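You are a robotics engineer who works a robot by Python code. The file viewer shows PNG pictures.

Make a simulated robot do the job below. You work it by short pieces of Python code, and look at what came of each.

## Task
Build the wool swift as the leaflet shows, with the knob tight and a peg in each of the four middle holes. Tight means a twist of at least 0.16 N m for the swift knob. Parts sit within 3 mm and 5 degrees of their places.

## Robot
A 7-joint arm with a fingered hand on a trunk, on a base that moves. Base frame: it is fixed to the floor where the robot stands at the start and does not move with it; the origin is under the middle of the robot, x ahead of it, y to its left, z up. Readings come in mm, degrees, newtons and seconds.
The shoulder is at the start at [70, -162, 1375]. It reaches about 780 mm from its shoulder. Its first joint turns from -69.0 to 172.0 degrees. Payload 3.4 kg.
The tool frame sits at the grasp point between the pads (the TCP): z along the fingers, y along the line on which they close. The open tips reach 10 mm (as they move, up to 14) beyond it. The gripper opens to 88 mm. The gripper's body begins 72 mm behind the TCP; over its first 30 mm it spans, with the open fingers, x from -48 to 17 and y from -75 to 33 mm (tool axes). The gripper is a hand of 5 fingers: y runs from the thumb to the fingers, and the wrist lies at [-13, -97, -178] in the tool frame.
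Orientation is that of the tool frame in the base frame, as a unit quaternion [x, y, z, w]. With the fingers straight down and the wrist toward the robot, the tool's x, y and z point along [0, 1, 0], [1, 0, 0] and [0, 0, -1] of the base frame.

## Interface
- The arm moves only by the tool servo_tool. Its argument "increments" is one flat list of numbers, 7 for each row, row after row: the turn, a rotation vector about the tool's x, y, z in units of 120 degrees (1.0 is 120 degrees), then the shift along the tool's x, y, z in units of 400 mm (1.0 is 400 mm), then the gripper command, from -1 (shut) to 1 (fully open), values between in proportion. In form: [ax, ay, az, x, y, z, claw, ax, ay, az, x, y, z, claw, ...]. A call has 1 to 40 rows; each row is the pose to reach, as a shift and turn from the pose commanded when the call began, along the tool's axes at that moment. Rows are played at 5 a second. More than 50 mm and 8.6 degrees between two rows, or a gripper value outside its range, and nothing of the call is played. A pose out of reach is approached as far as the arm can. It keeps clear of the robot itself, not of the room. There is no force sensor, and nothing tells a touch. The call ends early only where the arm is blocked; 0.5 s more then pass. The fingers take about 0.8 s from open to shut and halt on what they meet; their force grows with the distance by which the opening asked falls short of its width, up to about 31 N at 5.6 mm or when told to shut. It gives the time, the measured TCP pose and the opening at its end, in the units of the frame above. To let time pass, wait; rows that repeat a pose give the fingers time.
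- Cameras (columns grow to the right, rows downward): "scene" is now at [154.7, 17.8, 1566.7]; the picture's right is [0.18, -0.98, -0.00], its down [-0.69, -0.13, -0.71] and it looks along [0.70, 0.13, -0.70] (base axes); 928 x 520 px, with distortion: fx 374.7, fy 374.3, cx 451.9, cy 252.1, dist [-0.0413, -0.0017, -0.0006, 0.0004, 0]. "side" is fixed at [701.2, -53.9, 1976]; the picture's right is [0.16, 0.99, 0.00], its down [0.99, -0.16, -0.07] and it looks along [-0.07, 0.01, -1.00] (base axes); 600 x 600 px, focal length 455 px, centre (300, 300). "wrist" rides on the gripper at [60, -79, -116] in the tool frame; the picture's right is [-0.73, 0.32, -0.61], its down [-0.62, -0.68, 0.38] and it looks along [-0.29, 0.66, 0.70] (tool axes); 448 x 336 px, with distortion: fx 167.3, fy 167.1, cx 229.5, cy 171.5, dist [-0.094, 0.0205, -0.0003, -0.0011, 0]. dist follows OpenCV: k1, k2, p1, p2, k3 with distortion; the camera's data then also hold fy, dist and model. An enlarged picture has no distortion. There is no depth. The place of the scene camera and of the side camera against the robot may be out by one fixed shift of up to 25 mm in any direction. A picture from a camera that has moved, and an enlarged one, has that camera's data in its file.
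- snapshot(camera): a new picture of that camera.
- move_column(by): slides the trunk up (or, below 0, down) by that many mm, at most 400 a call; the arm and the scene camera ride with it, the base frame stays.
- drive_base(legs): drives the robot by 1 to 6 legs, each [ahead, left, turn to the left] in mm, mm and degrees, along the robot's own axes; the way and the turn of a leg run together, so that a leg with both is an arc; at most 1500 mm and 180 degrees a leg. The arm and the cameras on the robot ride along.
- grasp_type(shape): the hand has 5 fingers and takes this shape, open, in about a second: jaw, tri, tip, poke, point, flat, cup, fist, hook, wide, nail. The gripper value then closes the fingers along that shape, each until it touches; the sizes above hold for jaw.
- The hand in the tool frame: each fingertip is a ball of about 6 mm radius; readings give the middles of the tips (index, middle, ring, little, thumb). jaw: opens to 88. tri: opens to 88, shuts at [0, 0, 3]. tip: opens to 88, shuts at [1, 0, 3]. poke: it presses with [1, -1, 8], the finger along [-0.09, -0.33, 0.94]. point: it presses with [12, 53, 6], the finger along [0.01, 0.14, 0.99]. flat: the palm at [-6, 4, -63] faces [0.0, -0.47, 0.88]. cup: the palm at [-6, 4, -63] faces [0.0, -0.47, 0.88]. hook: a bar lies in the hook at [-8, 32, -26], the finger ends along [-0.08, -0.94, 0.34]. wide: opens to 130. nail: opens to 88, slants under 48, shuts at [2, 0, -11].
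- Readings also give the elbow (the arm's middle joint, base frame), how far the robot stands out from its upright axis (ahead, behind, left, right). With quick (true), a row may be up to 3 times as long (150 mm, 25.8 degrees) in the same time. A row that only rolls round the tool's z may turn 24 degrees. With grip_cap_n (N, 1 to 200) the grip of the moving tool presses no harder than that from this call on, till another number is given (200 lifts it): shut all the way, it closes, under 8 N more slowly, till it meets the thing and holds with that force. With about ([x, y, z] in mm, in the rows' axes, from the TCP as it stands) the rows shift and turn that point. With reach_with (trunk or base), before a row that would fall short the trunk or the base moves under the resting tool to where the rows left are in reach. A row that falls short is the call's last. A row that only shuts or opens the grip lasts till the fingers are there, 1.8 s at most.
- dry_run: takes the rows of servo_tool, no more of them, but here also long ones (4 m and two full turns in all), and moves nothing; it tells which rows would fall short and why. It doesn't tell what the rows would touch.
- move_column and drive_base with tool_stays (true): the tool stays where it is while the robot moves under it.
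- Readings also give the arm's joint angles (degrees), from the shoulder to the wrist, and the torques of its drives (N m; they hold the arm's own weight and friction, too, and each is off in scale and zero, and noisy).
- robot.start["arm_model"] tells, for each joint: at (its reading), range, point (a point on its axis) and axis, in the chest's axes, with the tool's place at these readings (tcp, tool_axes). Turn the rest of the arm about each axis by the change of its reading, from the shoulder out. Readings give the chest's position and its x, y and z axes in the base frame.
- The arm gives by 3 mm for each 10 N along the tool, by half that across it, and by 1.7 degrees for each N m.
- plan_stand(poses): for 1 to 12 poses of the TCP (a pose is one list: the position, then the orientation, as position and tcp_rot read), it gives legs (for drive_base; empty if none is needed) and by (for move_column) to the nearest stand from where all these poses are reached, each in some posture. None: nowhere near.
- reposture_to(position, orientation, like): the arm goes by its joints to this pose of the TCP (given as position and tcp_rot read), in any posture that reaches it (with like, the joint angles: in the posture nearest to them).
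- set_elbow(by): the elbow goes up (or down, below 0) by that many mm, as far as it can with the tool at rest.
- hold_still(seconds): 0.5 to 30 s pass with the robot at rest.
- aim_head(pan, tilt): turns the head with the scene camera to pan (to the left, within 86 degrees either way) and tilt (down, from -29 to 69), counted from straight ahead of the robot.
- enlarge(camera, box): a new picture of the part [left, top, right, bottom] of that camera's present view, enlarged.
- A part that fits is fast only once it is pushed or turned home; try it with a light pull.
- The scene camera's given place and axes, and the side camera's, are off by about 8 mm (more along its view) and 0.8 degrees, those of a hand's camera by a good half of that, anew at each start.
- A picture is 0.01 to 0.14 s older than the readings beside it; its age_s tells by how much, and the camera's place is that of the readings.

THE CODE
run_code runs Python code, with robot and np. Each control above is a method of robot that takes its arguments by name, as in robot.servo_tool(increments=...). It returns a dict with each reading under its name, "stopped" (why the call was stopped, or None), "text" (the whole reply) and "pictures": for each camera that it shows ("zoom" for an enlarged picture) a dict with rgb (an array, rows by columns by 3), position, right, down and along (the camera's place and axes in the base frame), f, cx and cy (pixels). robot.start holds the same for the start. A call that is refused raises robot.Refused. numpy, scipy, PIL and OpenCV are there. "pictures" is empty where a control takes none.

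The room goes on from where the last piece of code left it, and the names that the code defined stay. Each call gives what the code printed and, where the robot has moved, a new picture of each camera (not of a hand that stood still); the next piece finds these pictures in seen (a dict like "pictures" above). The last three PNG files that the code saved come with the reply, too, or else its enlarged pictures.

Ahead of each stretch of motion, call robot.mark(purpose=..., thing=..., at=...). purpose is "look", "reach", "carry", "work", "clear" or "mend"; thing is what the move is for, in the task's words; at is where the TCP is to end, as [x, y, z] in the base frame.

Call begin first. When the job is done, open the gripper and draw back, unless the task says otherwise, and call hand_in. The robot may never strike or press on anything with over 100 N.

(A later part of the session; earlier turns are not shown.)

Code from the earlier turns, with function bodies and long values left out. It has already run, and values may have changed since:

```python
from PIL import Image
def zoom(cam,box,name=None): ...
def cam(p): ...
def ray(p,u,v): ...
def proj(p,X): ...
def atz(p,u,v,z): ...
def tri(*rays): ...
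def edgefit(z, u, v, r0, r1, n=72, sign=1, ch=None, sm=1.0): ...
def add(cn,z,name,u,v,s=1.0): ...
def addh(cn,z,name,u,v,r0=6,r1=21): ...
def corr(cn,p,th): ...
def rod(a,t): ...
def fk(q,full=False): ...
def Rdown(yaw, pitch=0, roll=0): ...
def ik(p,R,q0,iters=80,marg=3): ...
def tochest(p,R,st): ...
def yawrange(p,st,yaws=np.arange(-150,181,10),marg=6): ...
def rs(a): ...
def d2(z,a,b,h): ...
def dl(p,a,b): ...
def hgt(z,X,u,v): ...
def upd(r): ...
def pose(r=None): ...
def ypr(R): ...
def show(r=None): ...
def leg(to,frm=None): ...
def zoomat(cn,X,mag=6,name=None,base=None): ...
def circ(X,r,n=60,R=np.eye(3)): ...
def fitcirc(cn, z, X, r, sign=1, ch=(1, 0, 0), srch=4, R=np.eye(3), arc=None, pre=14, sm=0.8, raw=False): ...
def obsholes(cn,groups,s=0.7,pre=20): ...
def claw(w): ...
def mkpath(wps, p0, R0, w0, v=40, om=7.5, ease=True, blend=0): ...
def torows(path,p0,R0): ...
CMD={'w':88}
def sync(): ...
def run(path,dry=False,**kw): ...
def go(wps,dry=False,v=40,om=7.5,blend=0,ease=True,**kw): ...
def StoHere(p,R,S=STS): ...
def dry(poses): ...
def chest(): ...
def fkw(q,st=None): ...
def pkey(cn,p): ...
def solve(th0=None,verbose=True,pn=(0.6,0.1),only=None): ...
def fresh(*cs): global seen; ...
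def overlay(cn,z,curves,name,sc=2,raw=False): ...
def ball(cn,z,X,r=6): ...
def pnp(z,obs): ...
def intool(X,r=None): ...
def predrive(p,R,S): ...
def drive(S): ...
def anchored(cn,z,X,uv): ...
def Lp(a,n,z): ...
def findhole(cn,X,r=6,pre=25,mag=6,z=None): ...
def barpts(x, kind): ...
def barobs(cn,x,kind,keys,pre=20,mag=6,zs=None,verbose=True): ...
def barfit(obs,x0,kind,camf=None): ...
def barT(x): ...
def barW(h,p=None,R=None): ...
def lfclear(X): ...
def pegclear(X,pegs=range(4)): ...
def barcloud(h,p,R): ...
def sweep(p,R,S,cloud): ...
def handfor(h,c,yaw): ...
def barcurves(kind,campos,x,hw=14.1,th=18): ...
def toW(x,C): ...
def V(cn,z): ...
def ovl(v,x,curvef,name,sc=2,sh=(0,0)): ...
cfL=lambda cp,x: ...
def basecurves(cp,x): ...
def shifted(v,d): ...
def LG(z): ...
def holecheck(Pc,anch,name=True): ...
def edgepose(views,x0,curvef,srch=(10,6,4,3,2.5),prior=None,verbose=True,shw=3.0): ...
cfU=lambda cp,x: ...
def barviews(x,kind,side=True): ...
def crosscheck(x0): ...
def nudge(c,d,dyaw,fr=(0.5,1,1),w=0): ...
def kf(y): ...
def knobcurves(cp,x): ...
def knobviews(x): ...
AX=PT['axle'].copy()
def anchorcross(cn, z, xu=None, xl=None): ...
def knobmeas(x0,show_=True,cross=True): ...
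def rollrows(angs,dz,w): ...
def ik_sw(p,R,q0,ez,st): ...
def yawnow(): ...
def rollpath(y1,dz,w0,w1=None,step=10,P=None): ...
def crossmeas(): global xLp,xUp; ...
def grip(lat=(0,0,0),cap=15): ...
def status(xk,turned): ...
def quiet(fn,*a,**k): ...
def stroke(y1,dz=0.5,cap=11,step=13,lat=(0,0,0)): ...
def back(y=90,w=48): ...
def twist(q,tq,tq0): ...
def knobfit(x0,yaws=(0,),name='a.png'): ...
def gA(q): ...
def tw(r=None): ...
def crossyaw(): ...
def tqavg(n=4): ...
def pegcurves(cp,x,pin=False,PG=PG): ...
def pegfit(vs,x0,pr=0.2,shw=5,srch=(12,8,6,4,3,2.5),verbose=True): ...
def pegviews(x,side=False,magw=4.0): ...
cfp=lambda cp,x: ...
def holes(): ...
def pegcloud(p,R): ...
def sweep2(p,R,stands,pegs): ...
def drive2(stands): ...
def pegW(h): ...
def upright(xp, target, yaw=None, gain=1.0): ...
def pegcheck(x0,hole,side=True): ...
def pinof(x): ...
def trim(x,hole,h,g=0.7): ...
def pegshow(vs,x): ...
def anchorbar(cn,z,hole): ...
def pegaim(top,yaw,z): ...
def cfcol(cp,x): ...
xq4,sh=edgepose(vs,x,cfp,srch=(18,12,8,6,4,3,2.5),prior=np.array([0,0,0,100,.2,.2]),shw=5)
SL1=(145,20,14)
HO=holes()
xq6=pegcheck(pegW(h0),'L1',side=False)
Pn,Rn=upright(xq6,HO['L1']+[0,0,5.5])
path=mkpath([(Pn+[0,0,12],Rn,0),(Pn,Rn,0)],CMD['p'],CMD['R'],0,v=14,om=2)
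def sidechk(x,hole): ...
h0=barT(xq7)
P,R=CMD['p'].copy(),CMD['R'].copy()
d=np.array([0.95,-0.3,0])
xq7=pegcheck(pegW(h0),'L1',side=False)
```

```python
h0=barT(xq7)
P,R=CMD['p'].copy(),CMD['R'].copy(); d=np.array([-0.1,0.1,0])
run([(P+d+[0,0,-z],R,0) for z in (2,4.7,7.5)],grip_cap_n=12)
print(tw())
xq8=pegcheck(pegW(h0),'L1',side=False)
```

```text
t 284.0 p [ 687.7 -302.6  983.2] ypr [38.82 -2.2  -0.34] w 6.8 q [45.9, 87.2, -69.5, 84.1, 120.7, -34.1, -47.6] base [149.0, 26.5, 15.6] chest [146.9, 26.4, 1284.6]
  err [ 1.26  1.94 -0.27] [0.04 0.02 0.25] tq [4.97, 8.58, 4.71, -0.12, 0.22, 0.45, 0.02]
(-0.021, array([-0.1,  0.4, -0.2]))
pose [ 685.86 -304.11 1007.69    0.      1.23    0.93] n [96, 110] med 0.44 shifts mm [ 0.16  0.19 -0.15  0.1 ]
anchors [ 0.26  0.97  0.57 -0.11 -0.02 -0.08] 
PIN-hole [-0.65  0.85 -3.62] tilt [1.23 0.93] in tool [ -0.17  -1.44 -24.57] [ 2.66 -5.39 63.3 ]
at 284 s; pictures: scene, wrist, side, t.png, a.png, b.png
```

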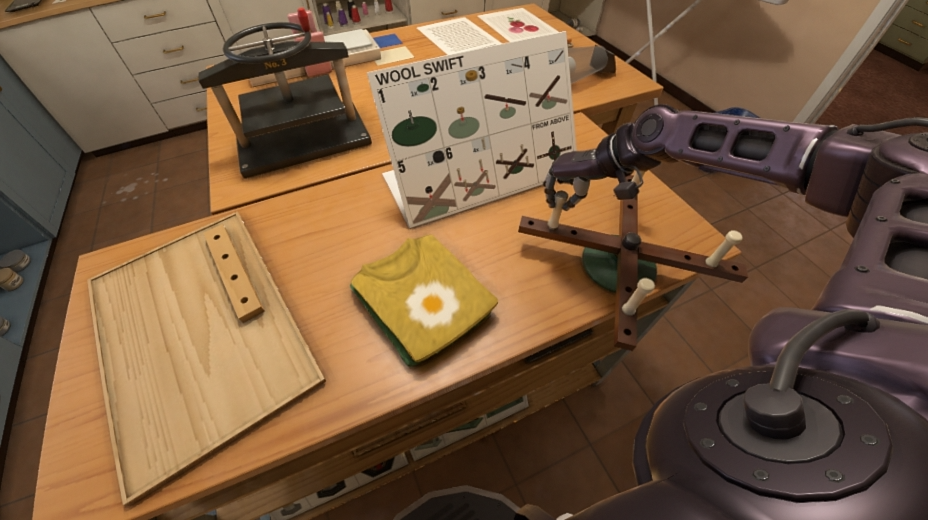

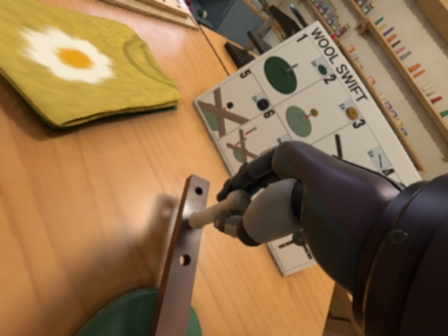

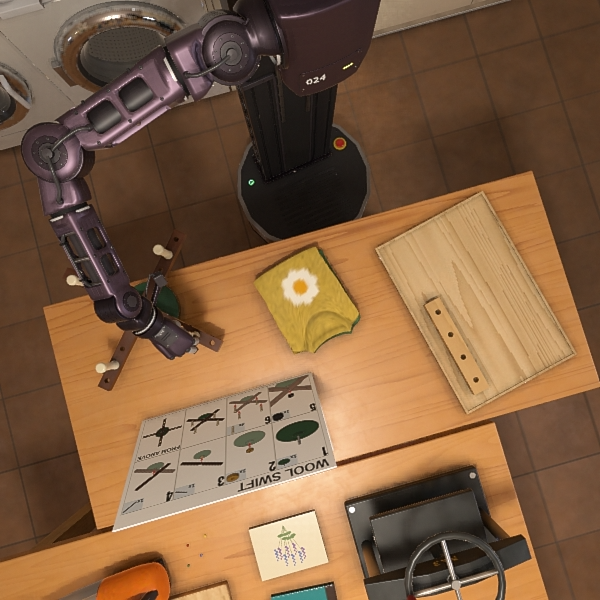

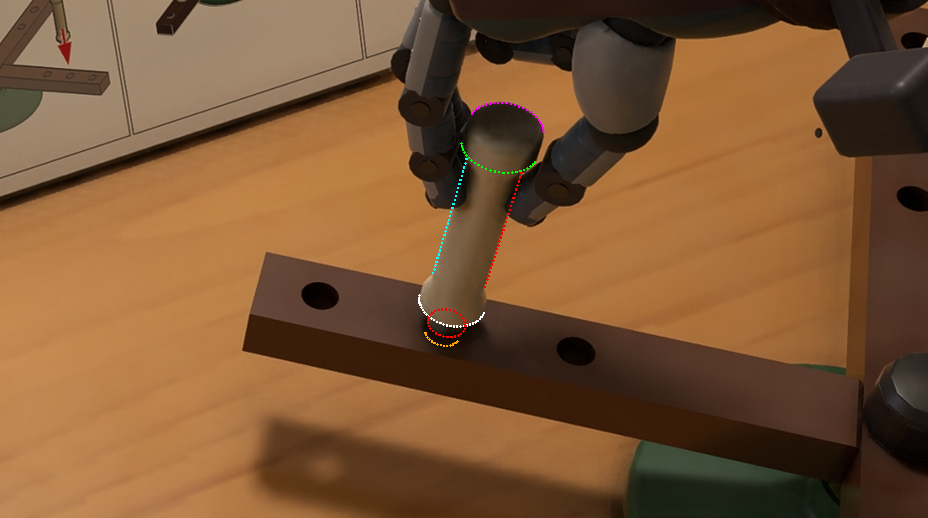

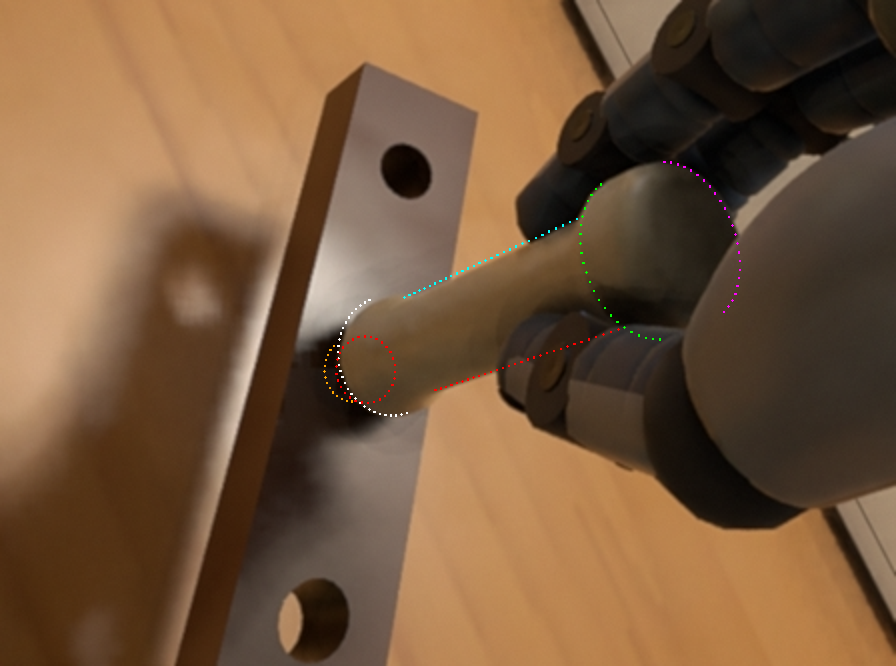

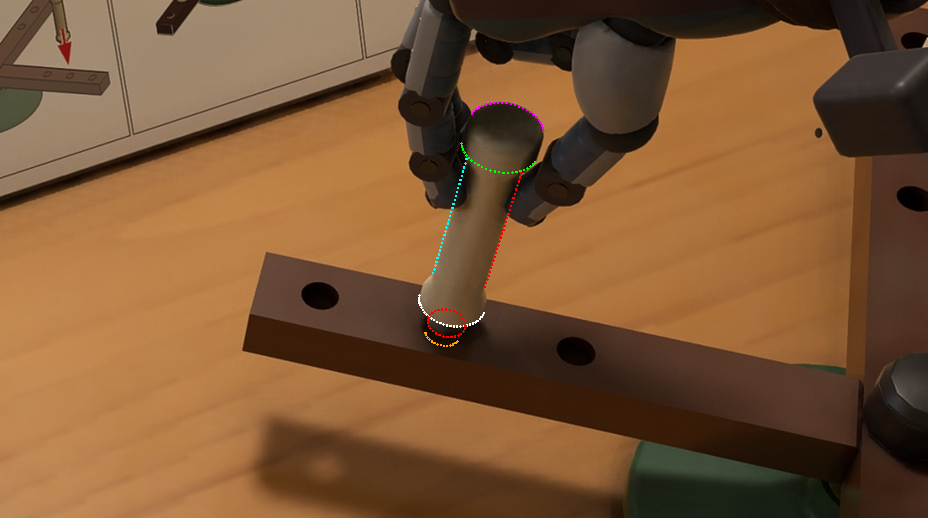

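```python
h0=barT(xq8)
P,R=CMD['p'].copy(),CMD['R'].copy(); d=np.array([-0.6,0.4,0])
run([(P+d+[0,0,-z],R,0) for z in (3.5,7.2,10.2)],grip_cap_n=12)
print(tw())
xq9=pegcheck(pegW(h0),'L1',side=False)
```

```text
t 284.9 p [ 687.8 -303.2  972.7] ypr [38.67 -2.05 -0.29] w 6.8 q [44.8, 86.5, -69.9, 83.2, 122.0, -32.8, -49.3] base [149.0, 26.5, 15.6] chest [146.8, 26.4, 1284.6]
  err [ 1.96  0.94 -0.57] [-0.01  0.18  0.1 ] tq [4.87, 8.57, 4.43, -0.12, 0.16, 0.37, 0.03]
(0.005, array([-0.2, -0.2,  0.1]))
pose [ 685.64 -304.95  997.71    0.      0.87    0.76] n [89, 115] med 0.46 shifts mm [ 0.16 -0.03  0.06  0.11]
anchors [ 0.58 -0.08  0.6   0.62 -0.91  0.65] 
PIN-hole [ -0.31  -0.25 -13.61] tilt [0.87 0.76] in tool [ -0.14  -1.88 -25.09] [ 2.04 -5.34 62.81]
at 285 s; pictures: scene, wrist, side, t.png, a.png, b.png
```

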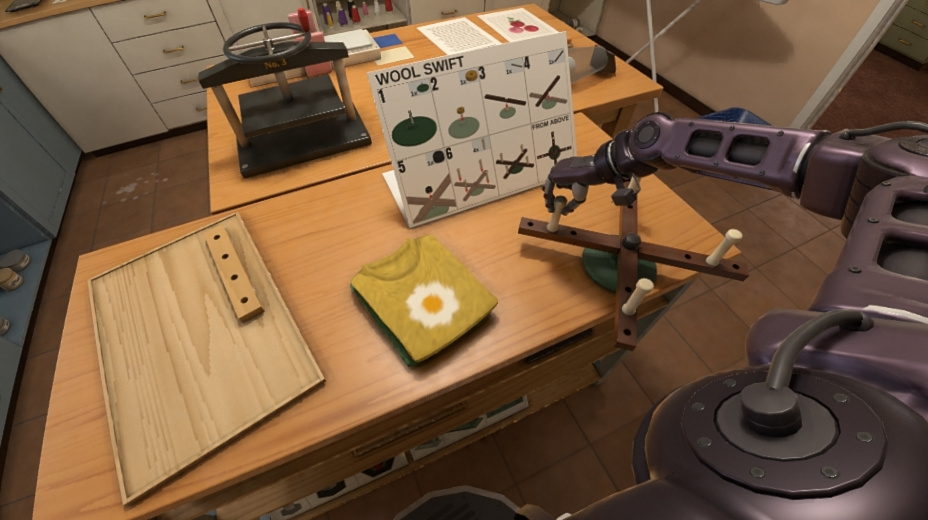

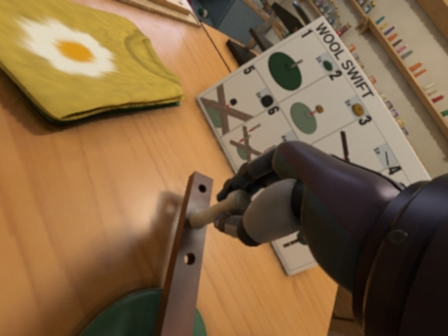

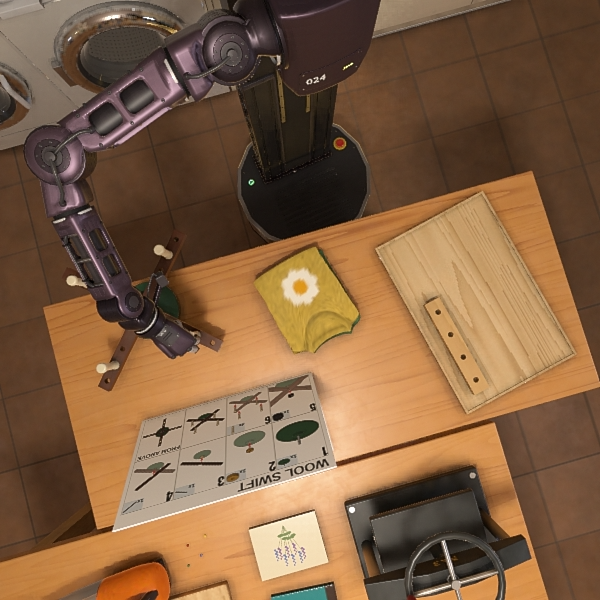

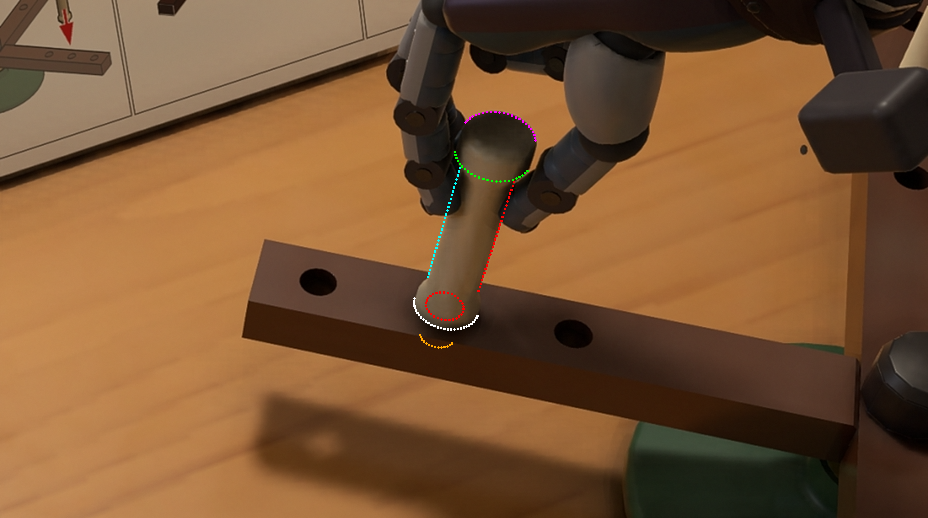

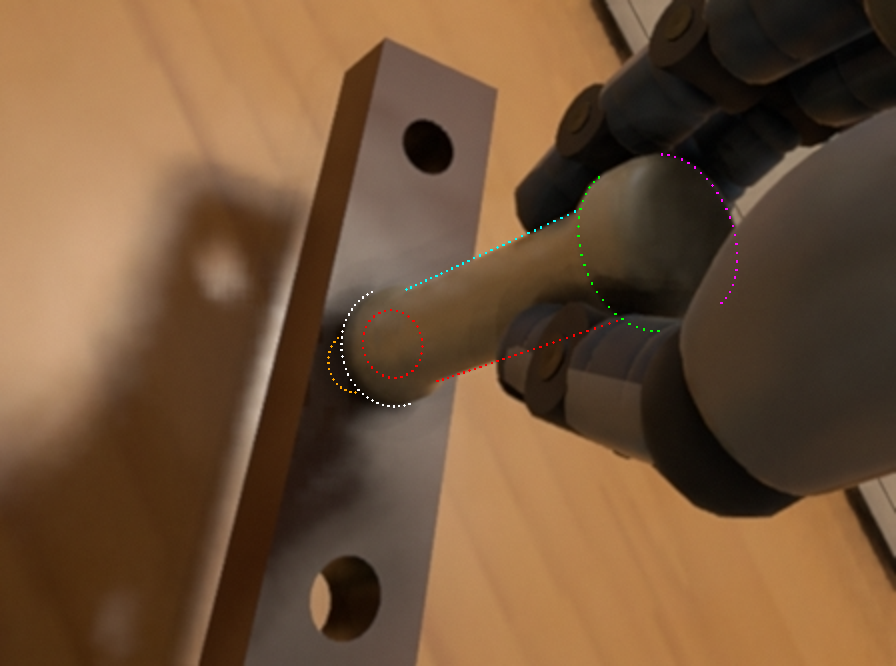

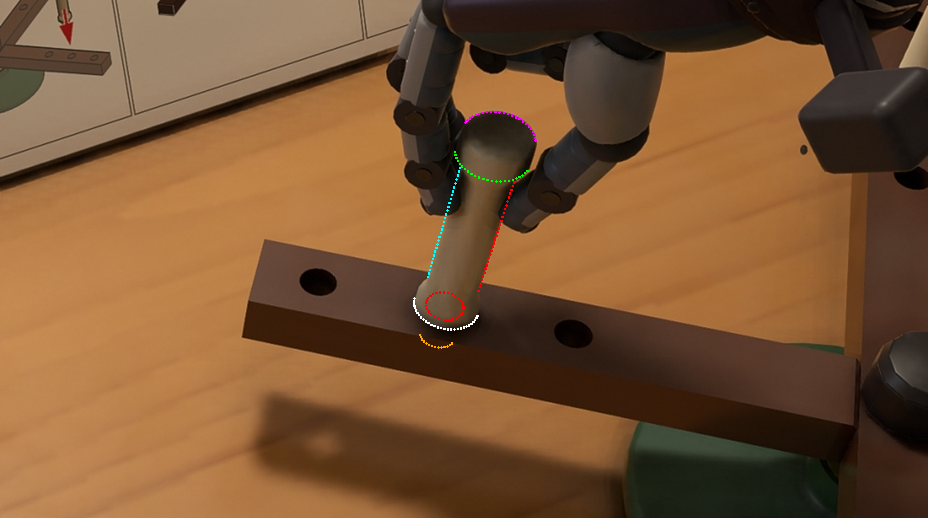

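```python
P,R=CMD['p'].copy(),CMD['R'].copy()
pp=np.array([600.,-70,1100]); RR=Rdown(48)
path=[(P+[0,0,0.5],R,47),(P+[0,0,1],R,47)]+mkpath([(P+[0,0,66],R,47),(pp,RR,88)],P,R,47,v=34,blend=0.6)
for a in path: print(a[0],round(a[2]),round(lfclear(pegcloud(a[0],a[1]))))
r=run(path,dry=True)
if 'every row is in reach' in r['text']:
    robot.mark(purpose='clear',thing='fourth peg',at=[float(a) for a in pp])
    run(path)
    fresh('wrist','scene','side')
    z=zoomat('scene',AX+[0,0,20],mag=3.0,name='a.png'); z=zoomat('side',AX+[0,0,20],mag=3.0,name='b.png')
```

```text
[ 685.84 -304.14  973.77] 47 154
[ 685.84 -304.14  974.27] 47 154
[ 685.84 -304.14  991.02] 47 160
[ 685.67 -303.7  1022.91] 47 175
[ 680.24 -288.87 1042.78] 50 188
[ 669.6  -259.86 1050.76] 55 198
[ 658.81 -230.42 1058.39] 60 208
[ 648.02 -200.99 1066.03] 65 218
[ 637.23 -171.55 1073.66] 70 228
[ 626.44 -142.12 1081.3 ] 75 238
[ 615.65 -112.68 1088.93] 81 248
[ 604.86  -83.25 1096.56] 86 258
[ 600.  -70. 1100.] 88 263
13 rows: every row is in reach
fingertips at the last pose, as now bent (base frame): [[600.0, -58.0, 1094.0], [611.0, -69.0, 1095.0], [613.0, -86.0, 1153.0], [620.0, -93.0, 1157.0], [593.0, -78.0, 1096.0]]
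t 289.2 p [ 600.8  -67.2 1096.6] ypr [47.91  0.28 -0.23] w 85.3 q [58.1, 77.6, -56.9, 131.2, 73.3, -61.1, 21.6] base [149.0, 26.5, 15.6] chest [147.9, 26.8, 1284.7]
  err [ 0.8  2.8 -3.4] [-0.36  0.02 -0.09] tq [5.72, 4.65, 4.54, 0.21, -0.12, 0.56, -0.02]
at 289 s; pictures: scene, wrist, side, a.png, b.png
```

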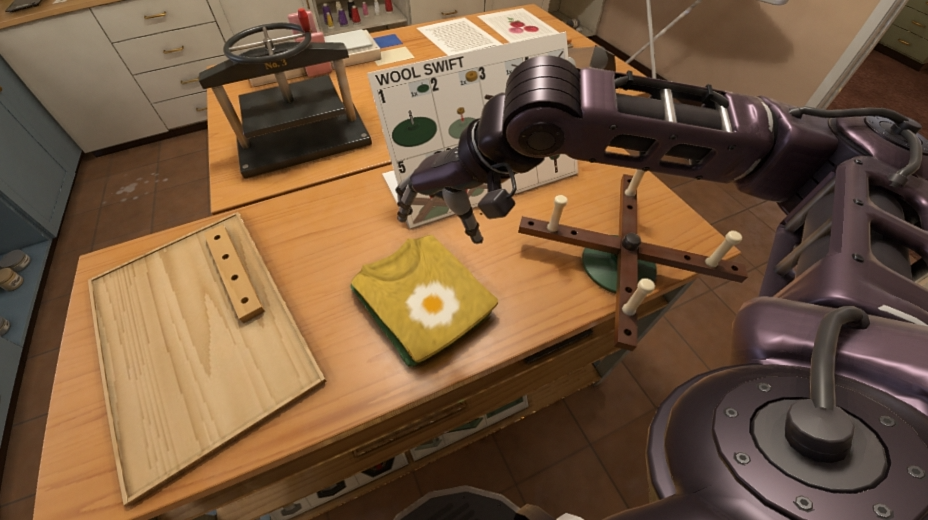

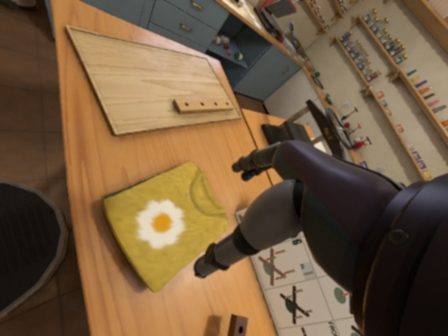

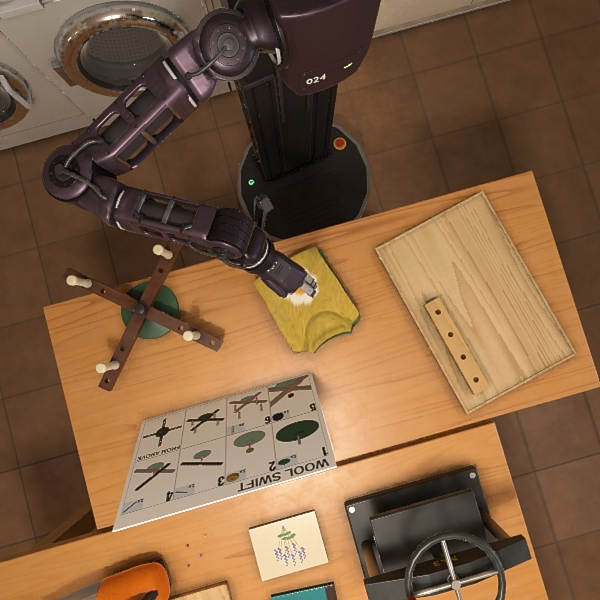

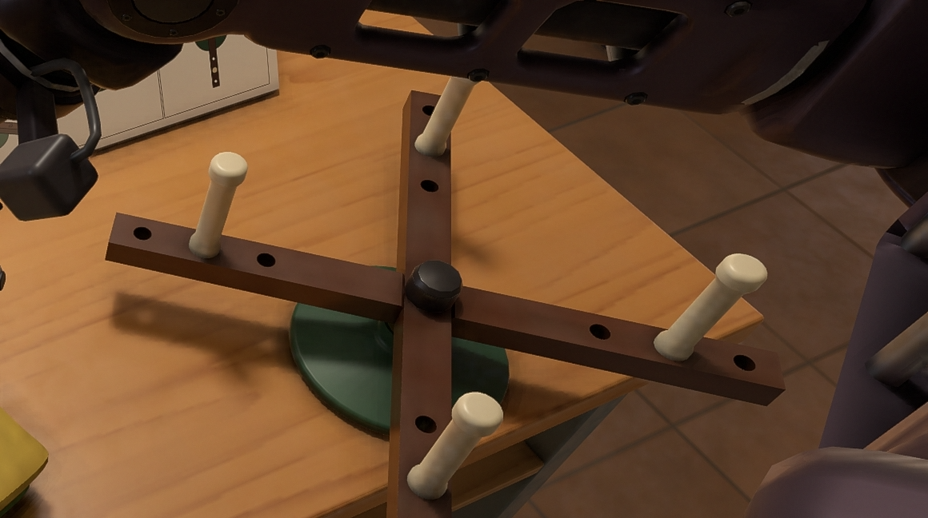

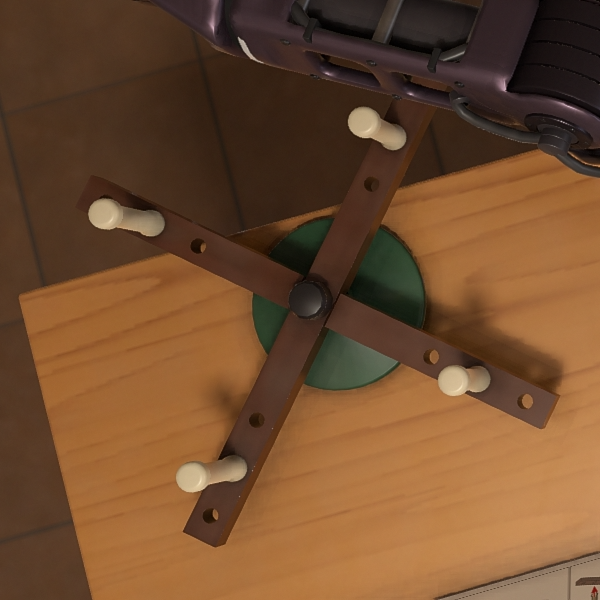

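```python
vsx=crossmeas(); HO=holes()
for h in ('U4','L4','U1','L1'):
    x0=np.r_[HO[h]+[0,0,75],0,0,0]; c=HO[h]+[0,0,30]
    vs=[anchorbar(cn,zoomat(cn,c),h)[0] for cn in ('scene','side')]
    x,sh=edgepose(vs,x0,pegcurves,srch=(10,8,6,4,3,2.5),prior=np.array([0,0,0,100,.2,.2]),shw=5,verbose=False)
    print(h,'pin-hole',pinof(x)-HO[h],'tilt',x[4:6])
a=robot.start['pictures']['side']['rgb']; b=robot.snapshot(camera='side')['pictures']['side']['rgb']
Image.fromarray(np.hstack([a,b])).save('a.png')
z=zoomat('scene',AX+[0,0,0],mag=6,name='b.png'); z=zoomat('side',AX+[0,0,0],mag=6,name='c.png')
```

```text
pose [ 606.61 -419.51  923.48  -33.8     0.42   -0.6 ] n [433, 485] med 0.25 shifts mm [0.07 0.05 0.09 0.07]
pose [ 606.37 -419.71  923.38 -123.89   -0.1     0.77] n [492, 460] med 0.25 shifts mm [ 0.15 -0.1   0.16 -0.01]
U4 pin-hole [  0.05   0.58 -13.36] tilt [0.59 0.41]
L4 pin-hole [ -0.43   0.39 -13.11] tilt [0.04 0.46]
U1 pin-hole [ -0.39   0.2  -11.81] tilt [0.47 0.57]
L1 pin-hole [ -0.47  -0.1  -12.28] tilt [0.23 0.18]
at 289 s; pictures: a.png, b.png, c.png
```

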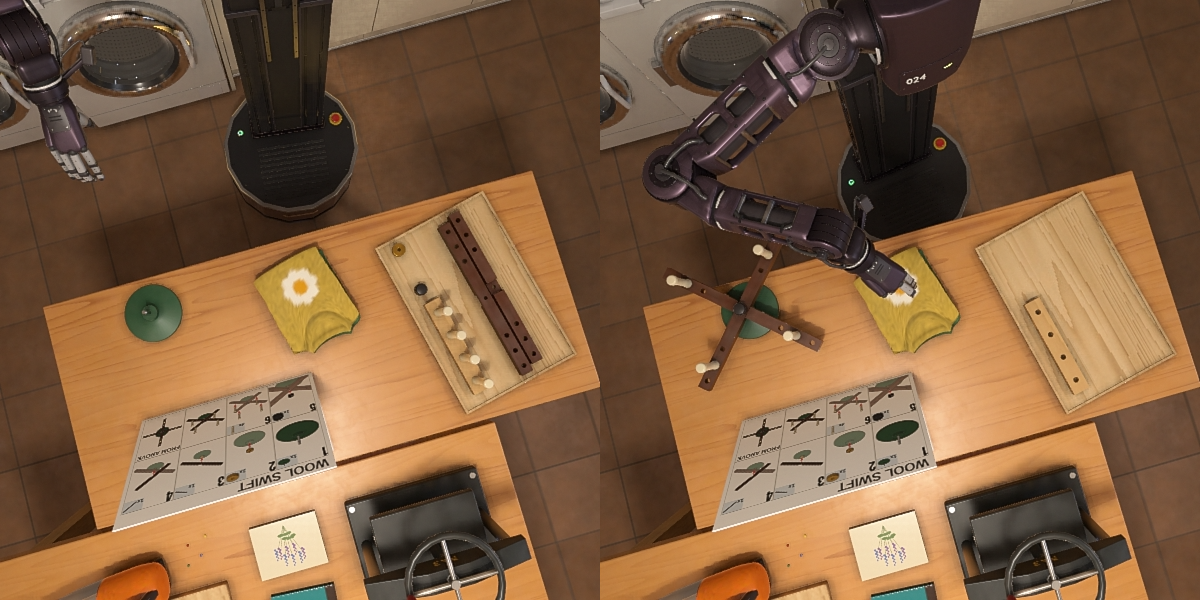

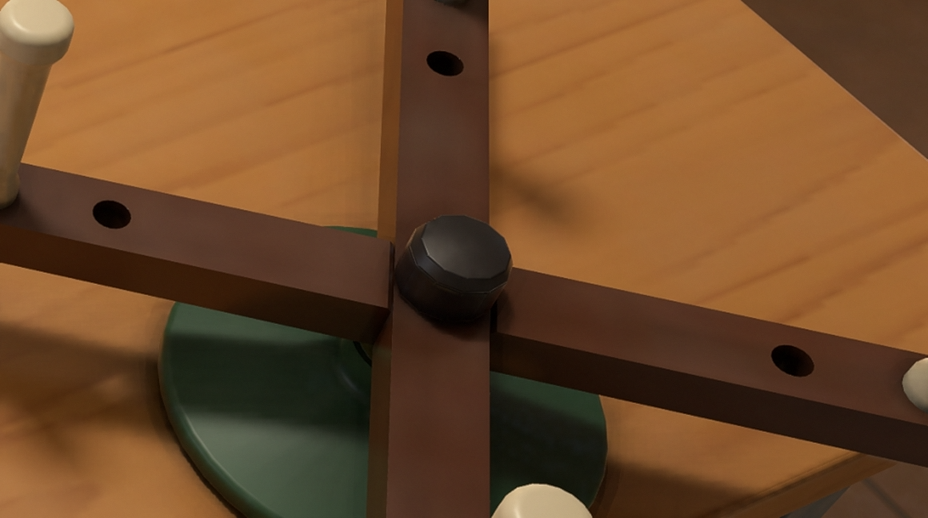

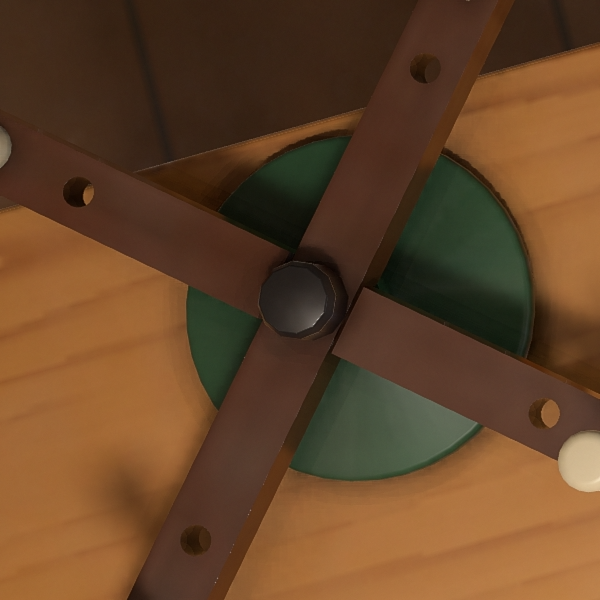

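Request:
hand_in()

```text
Handed in.
```

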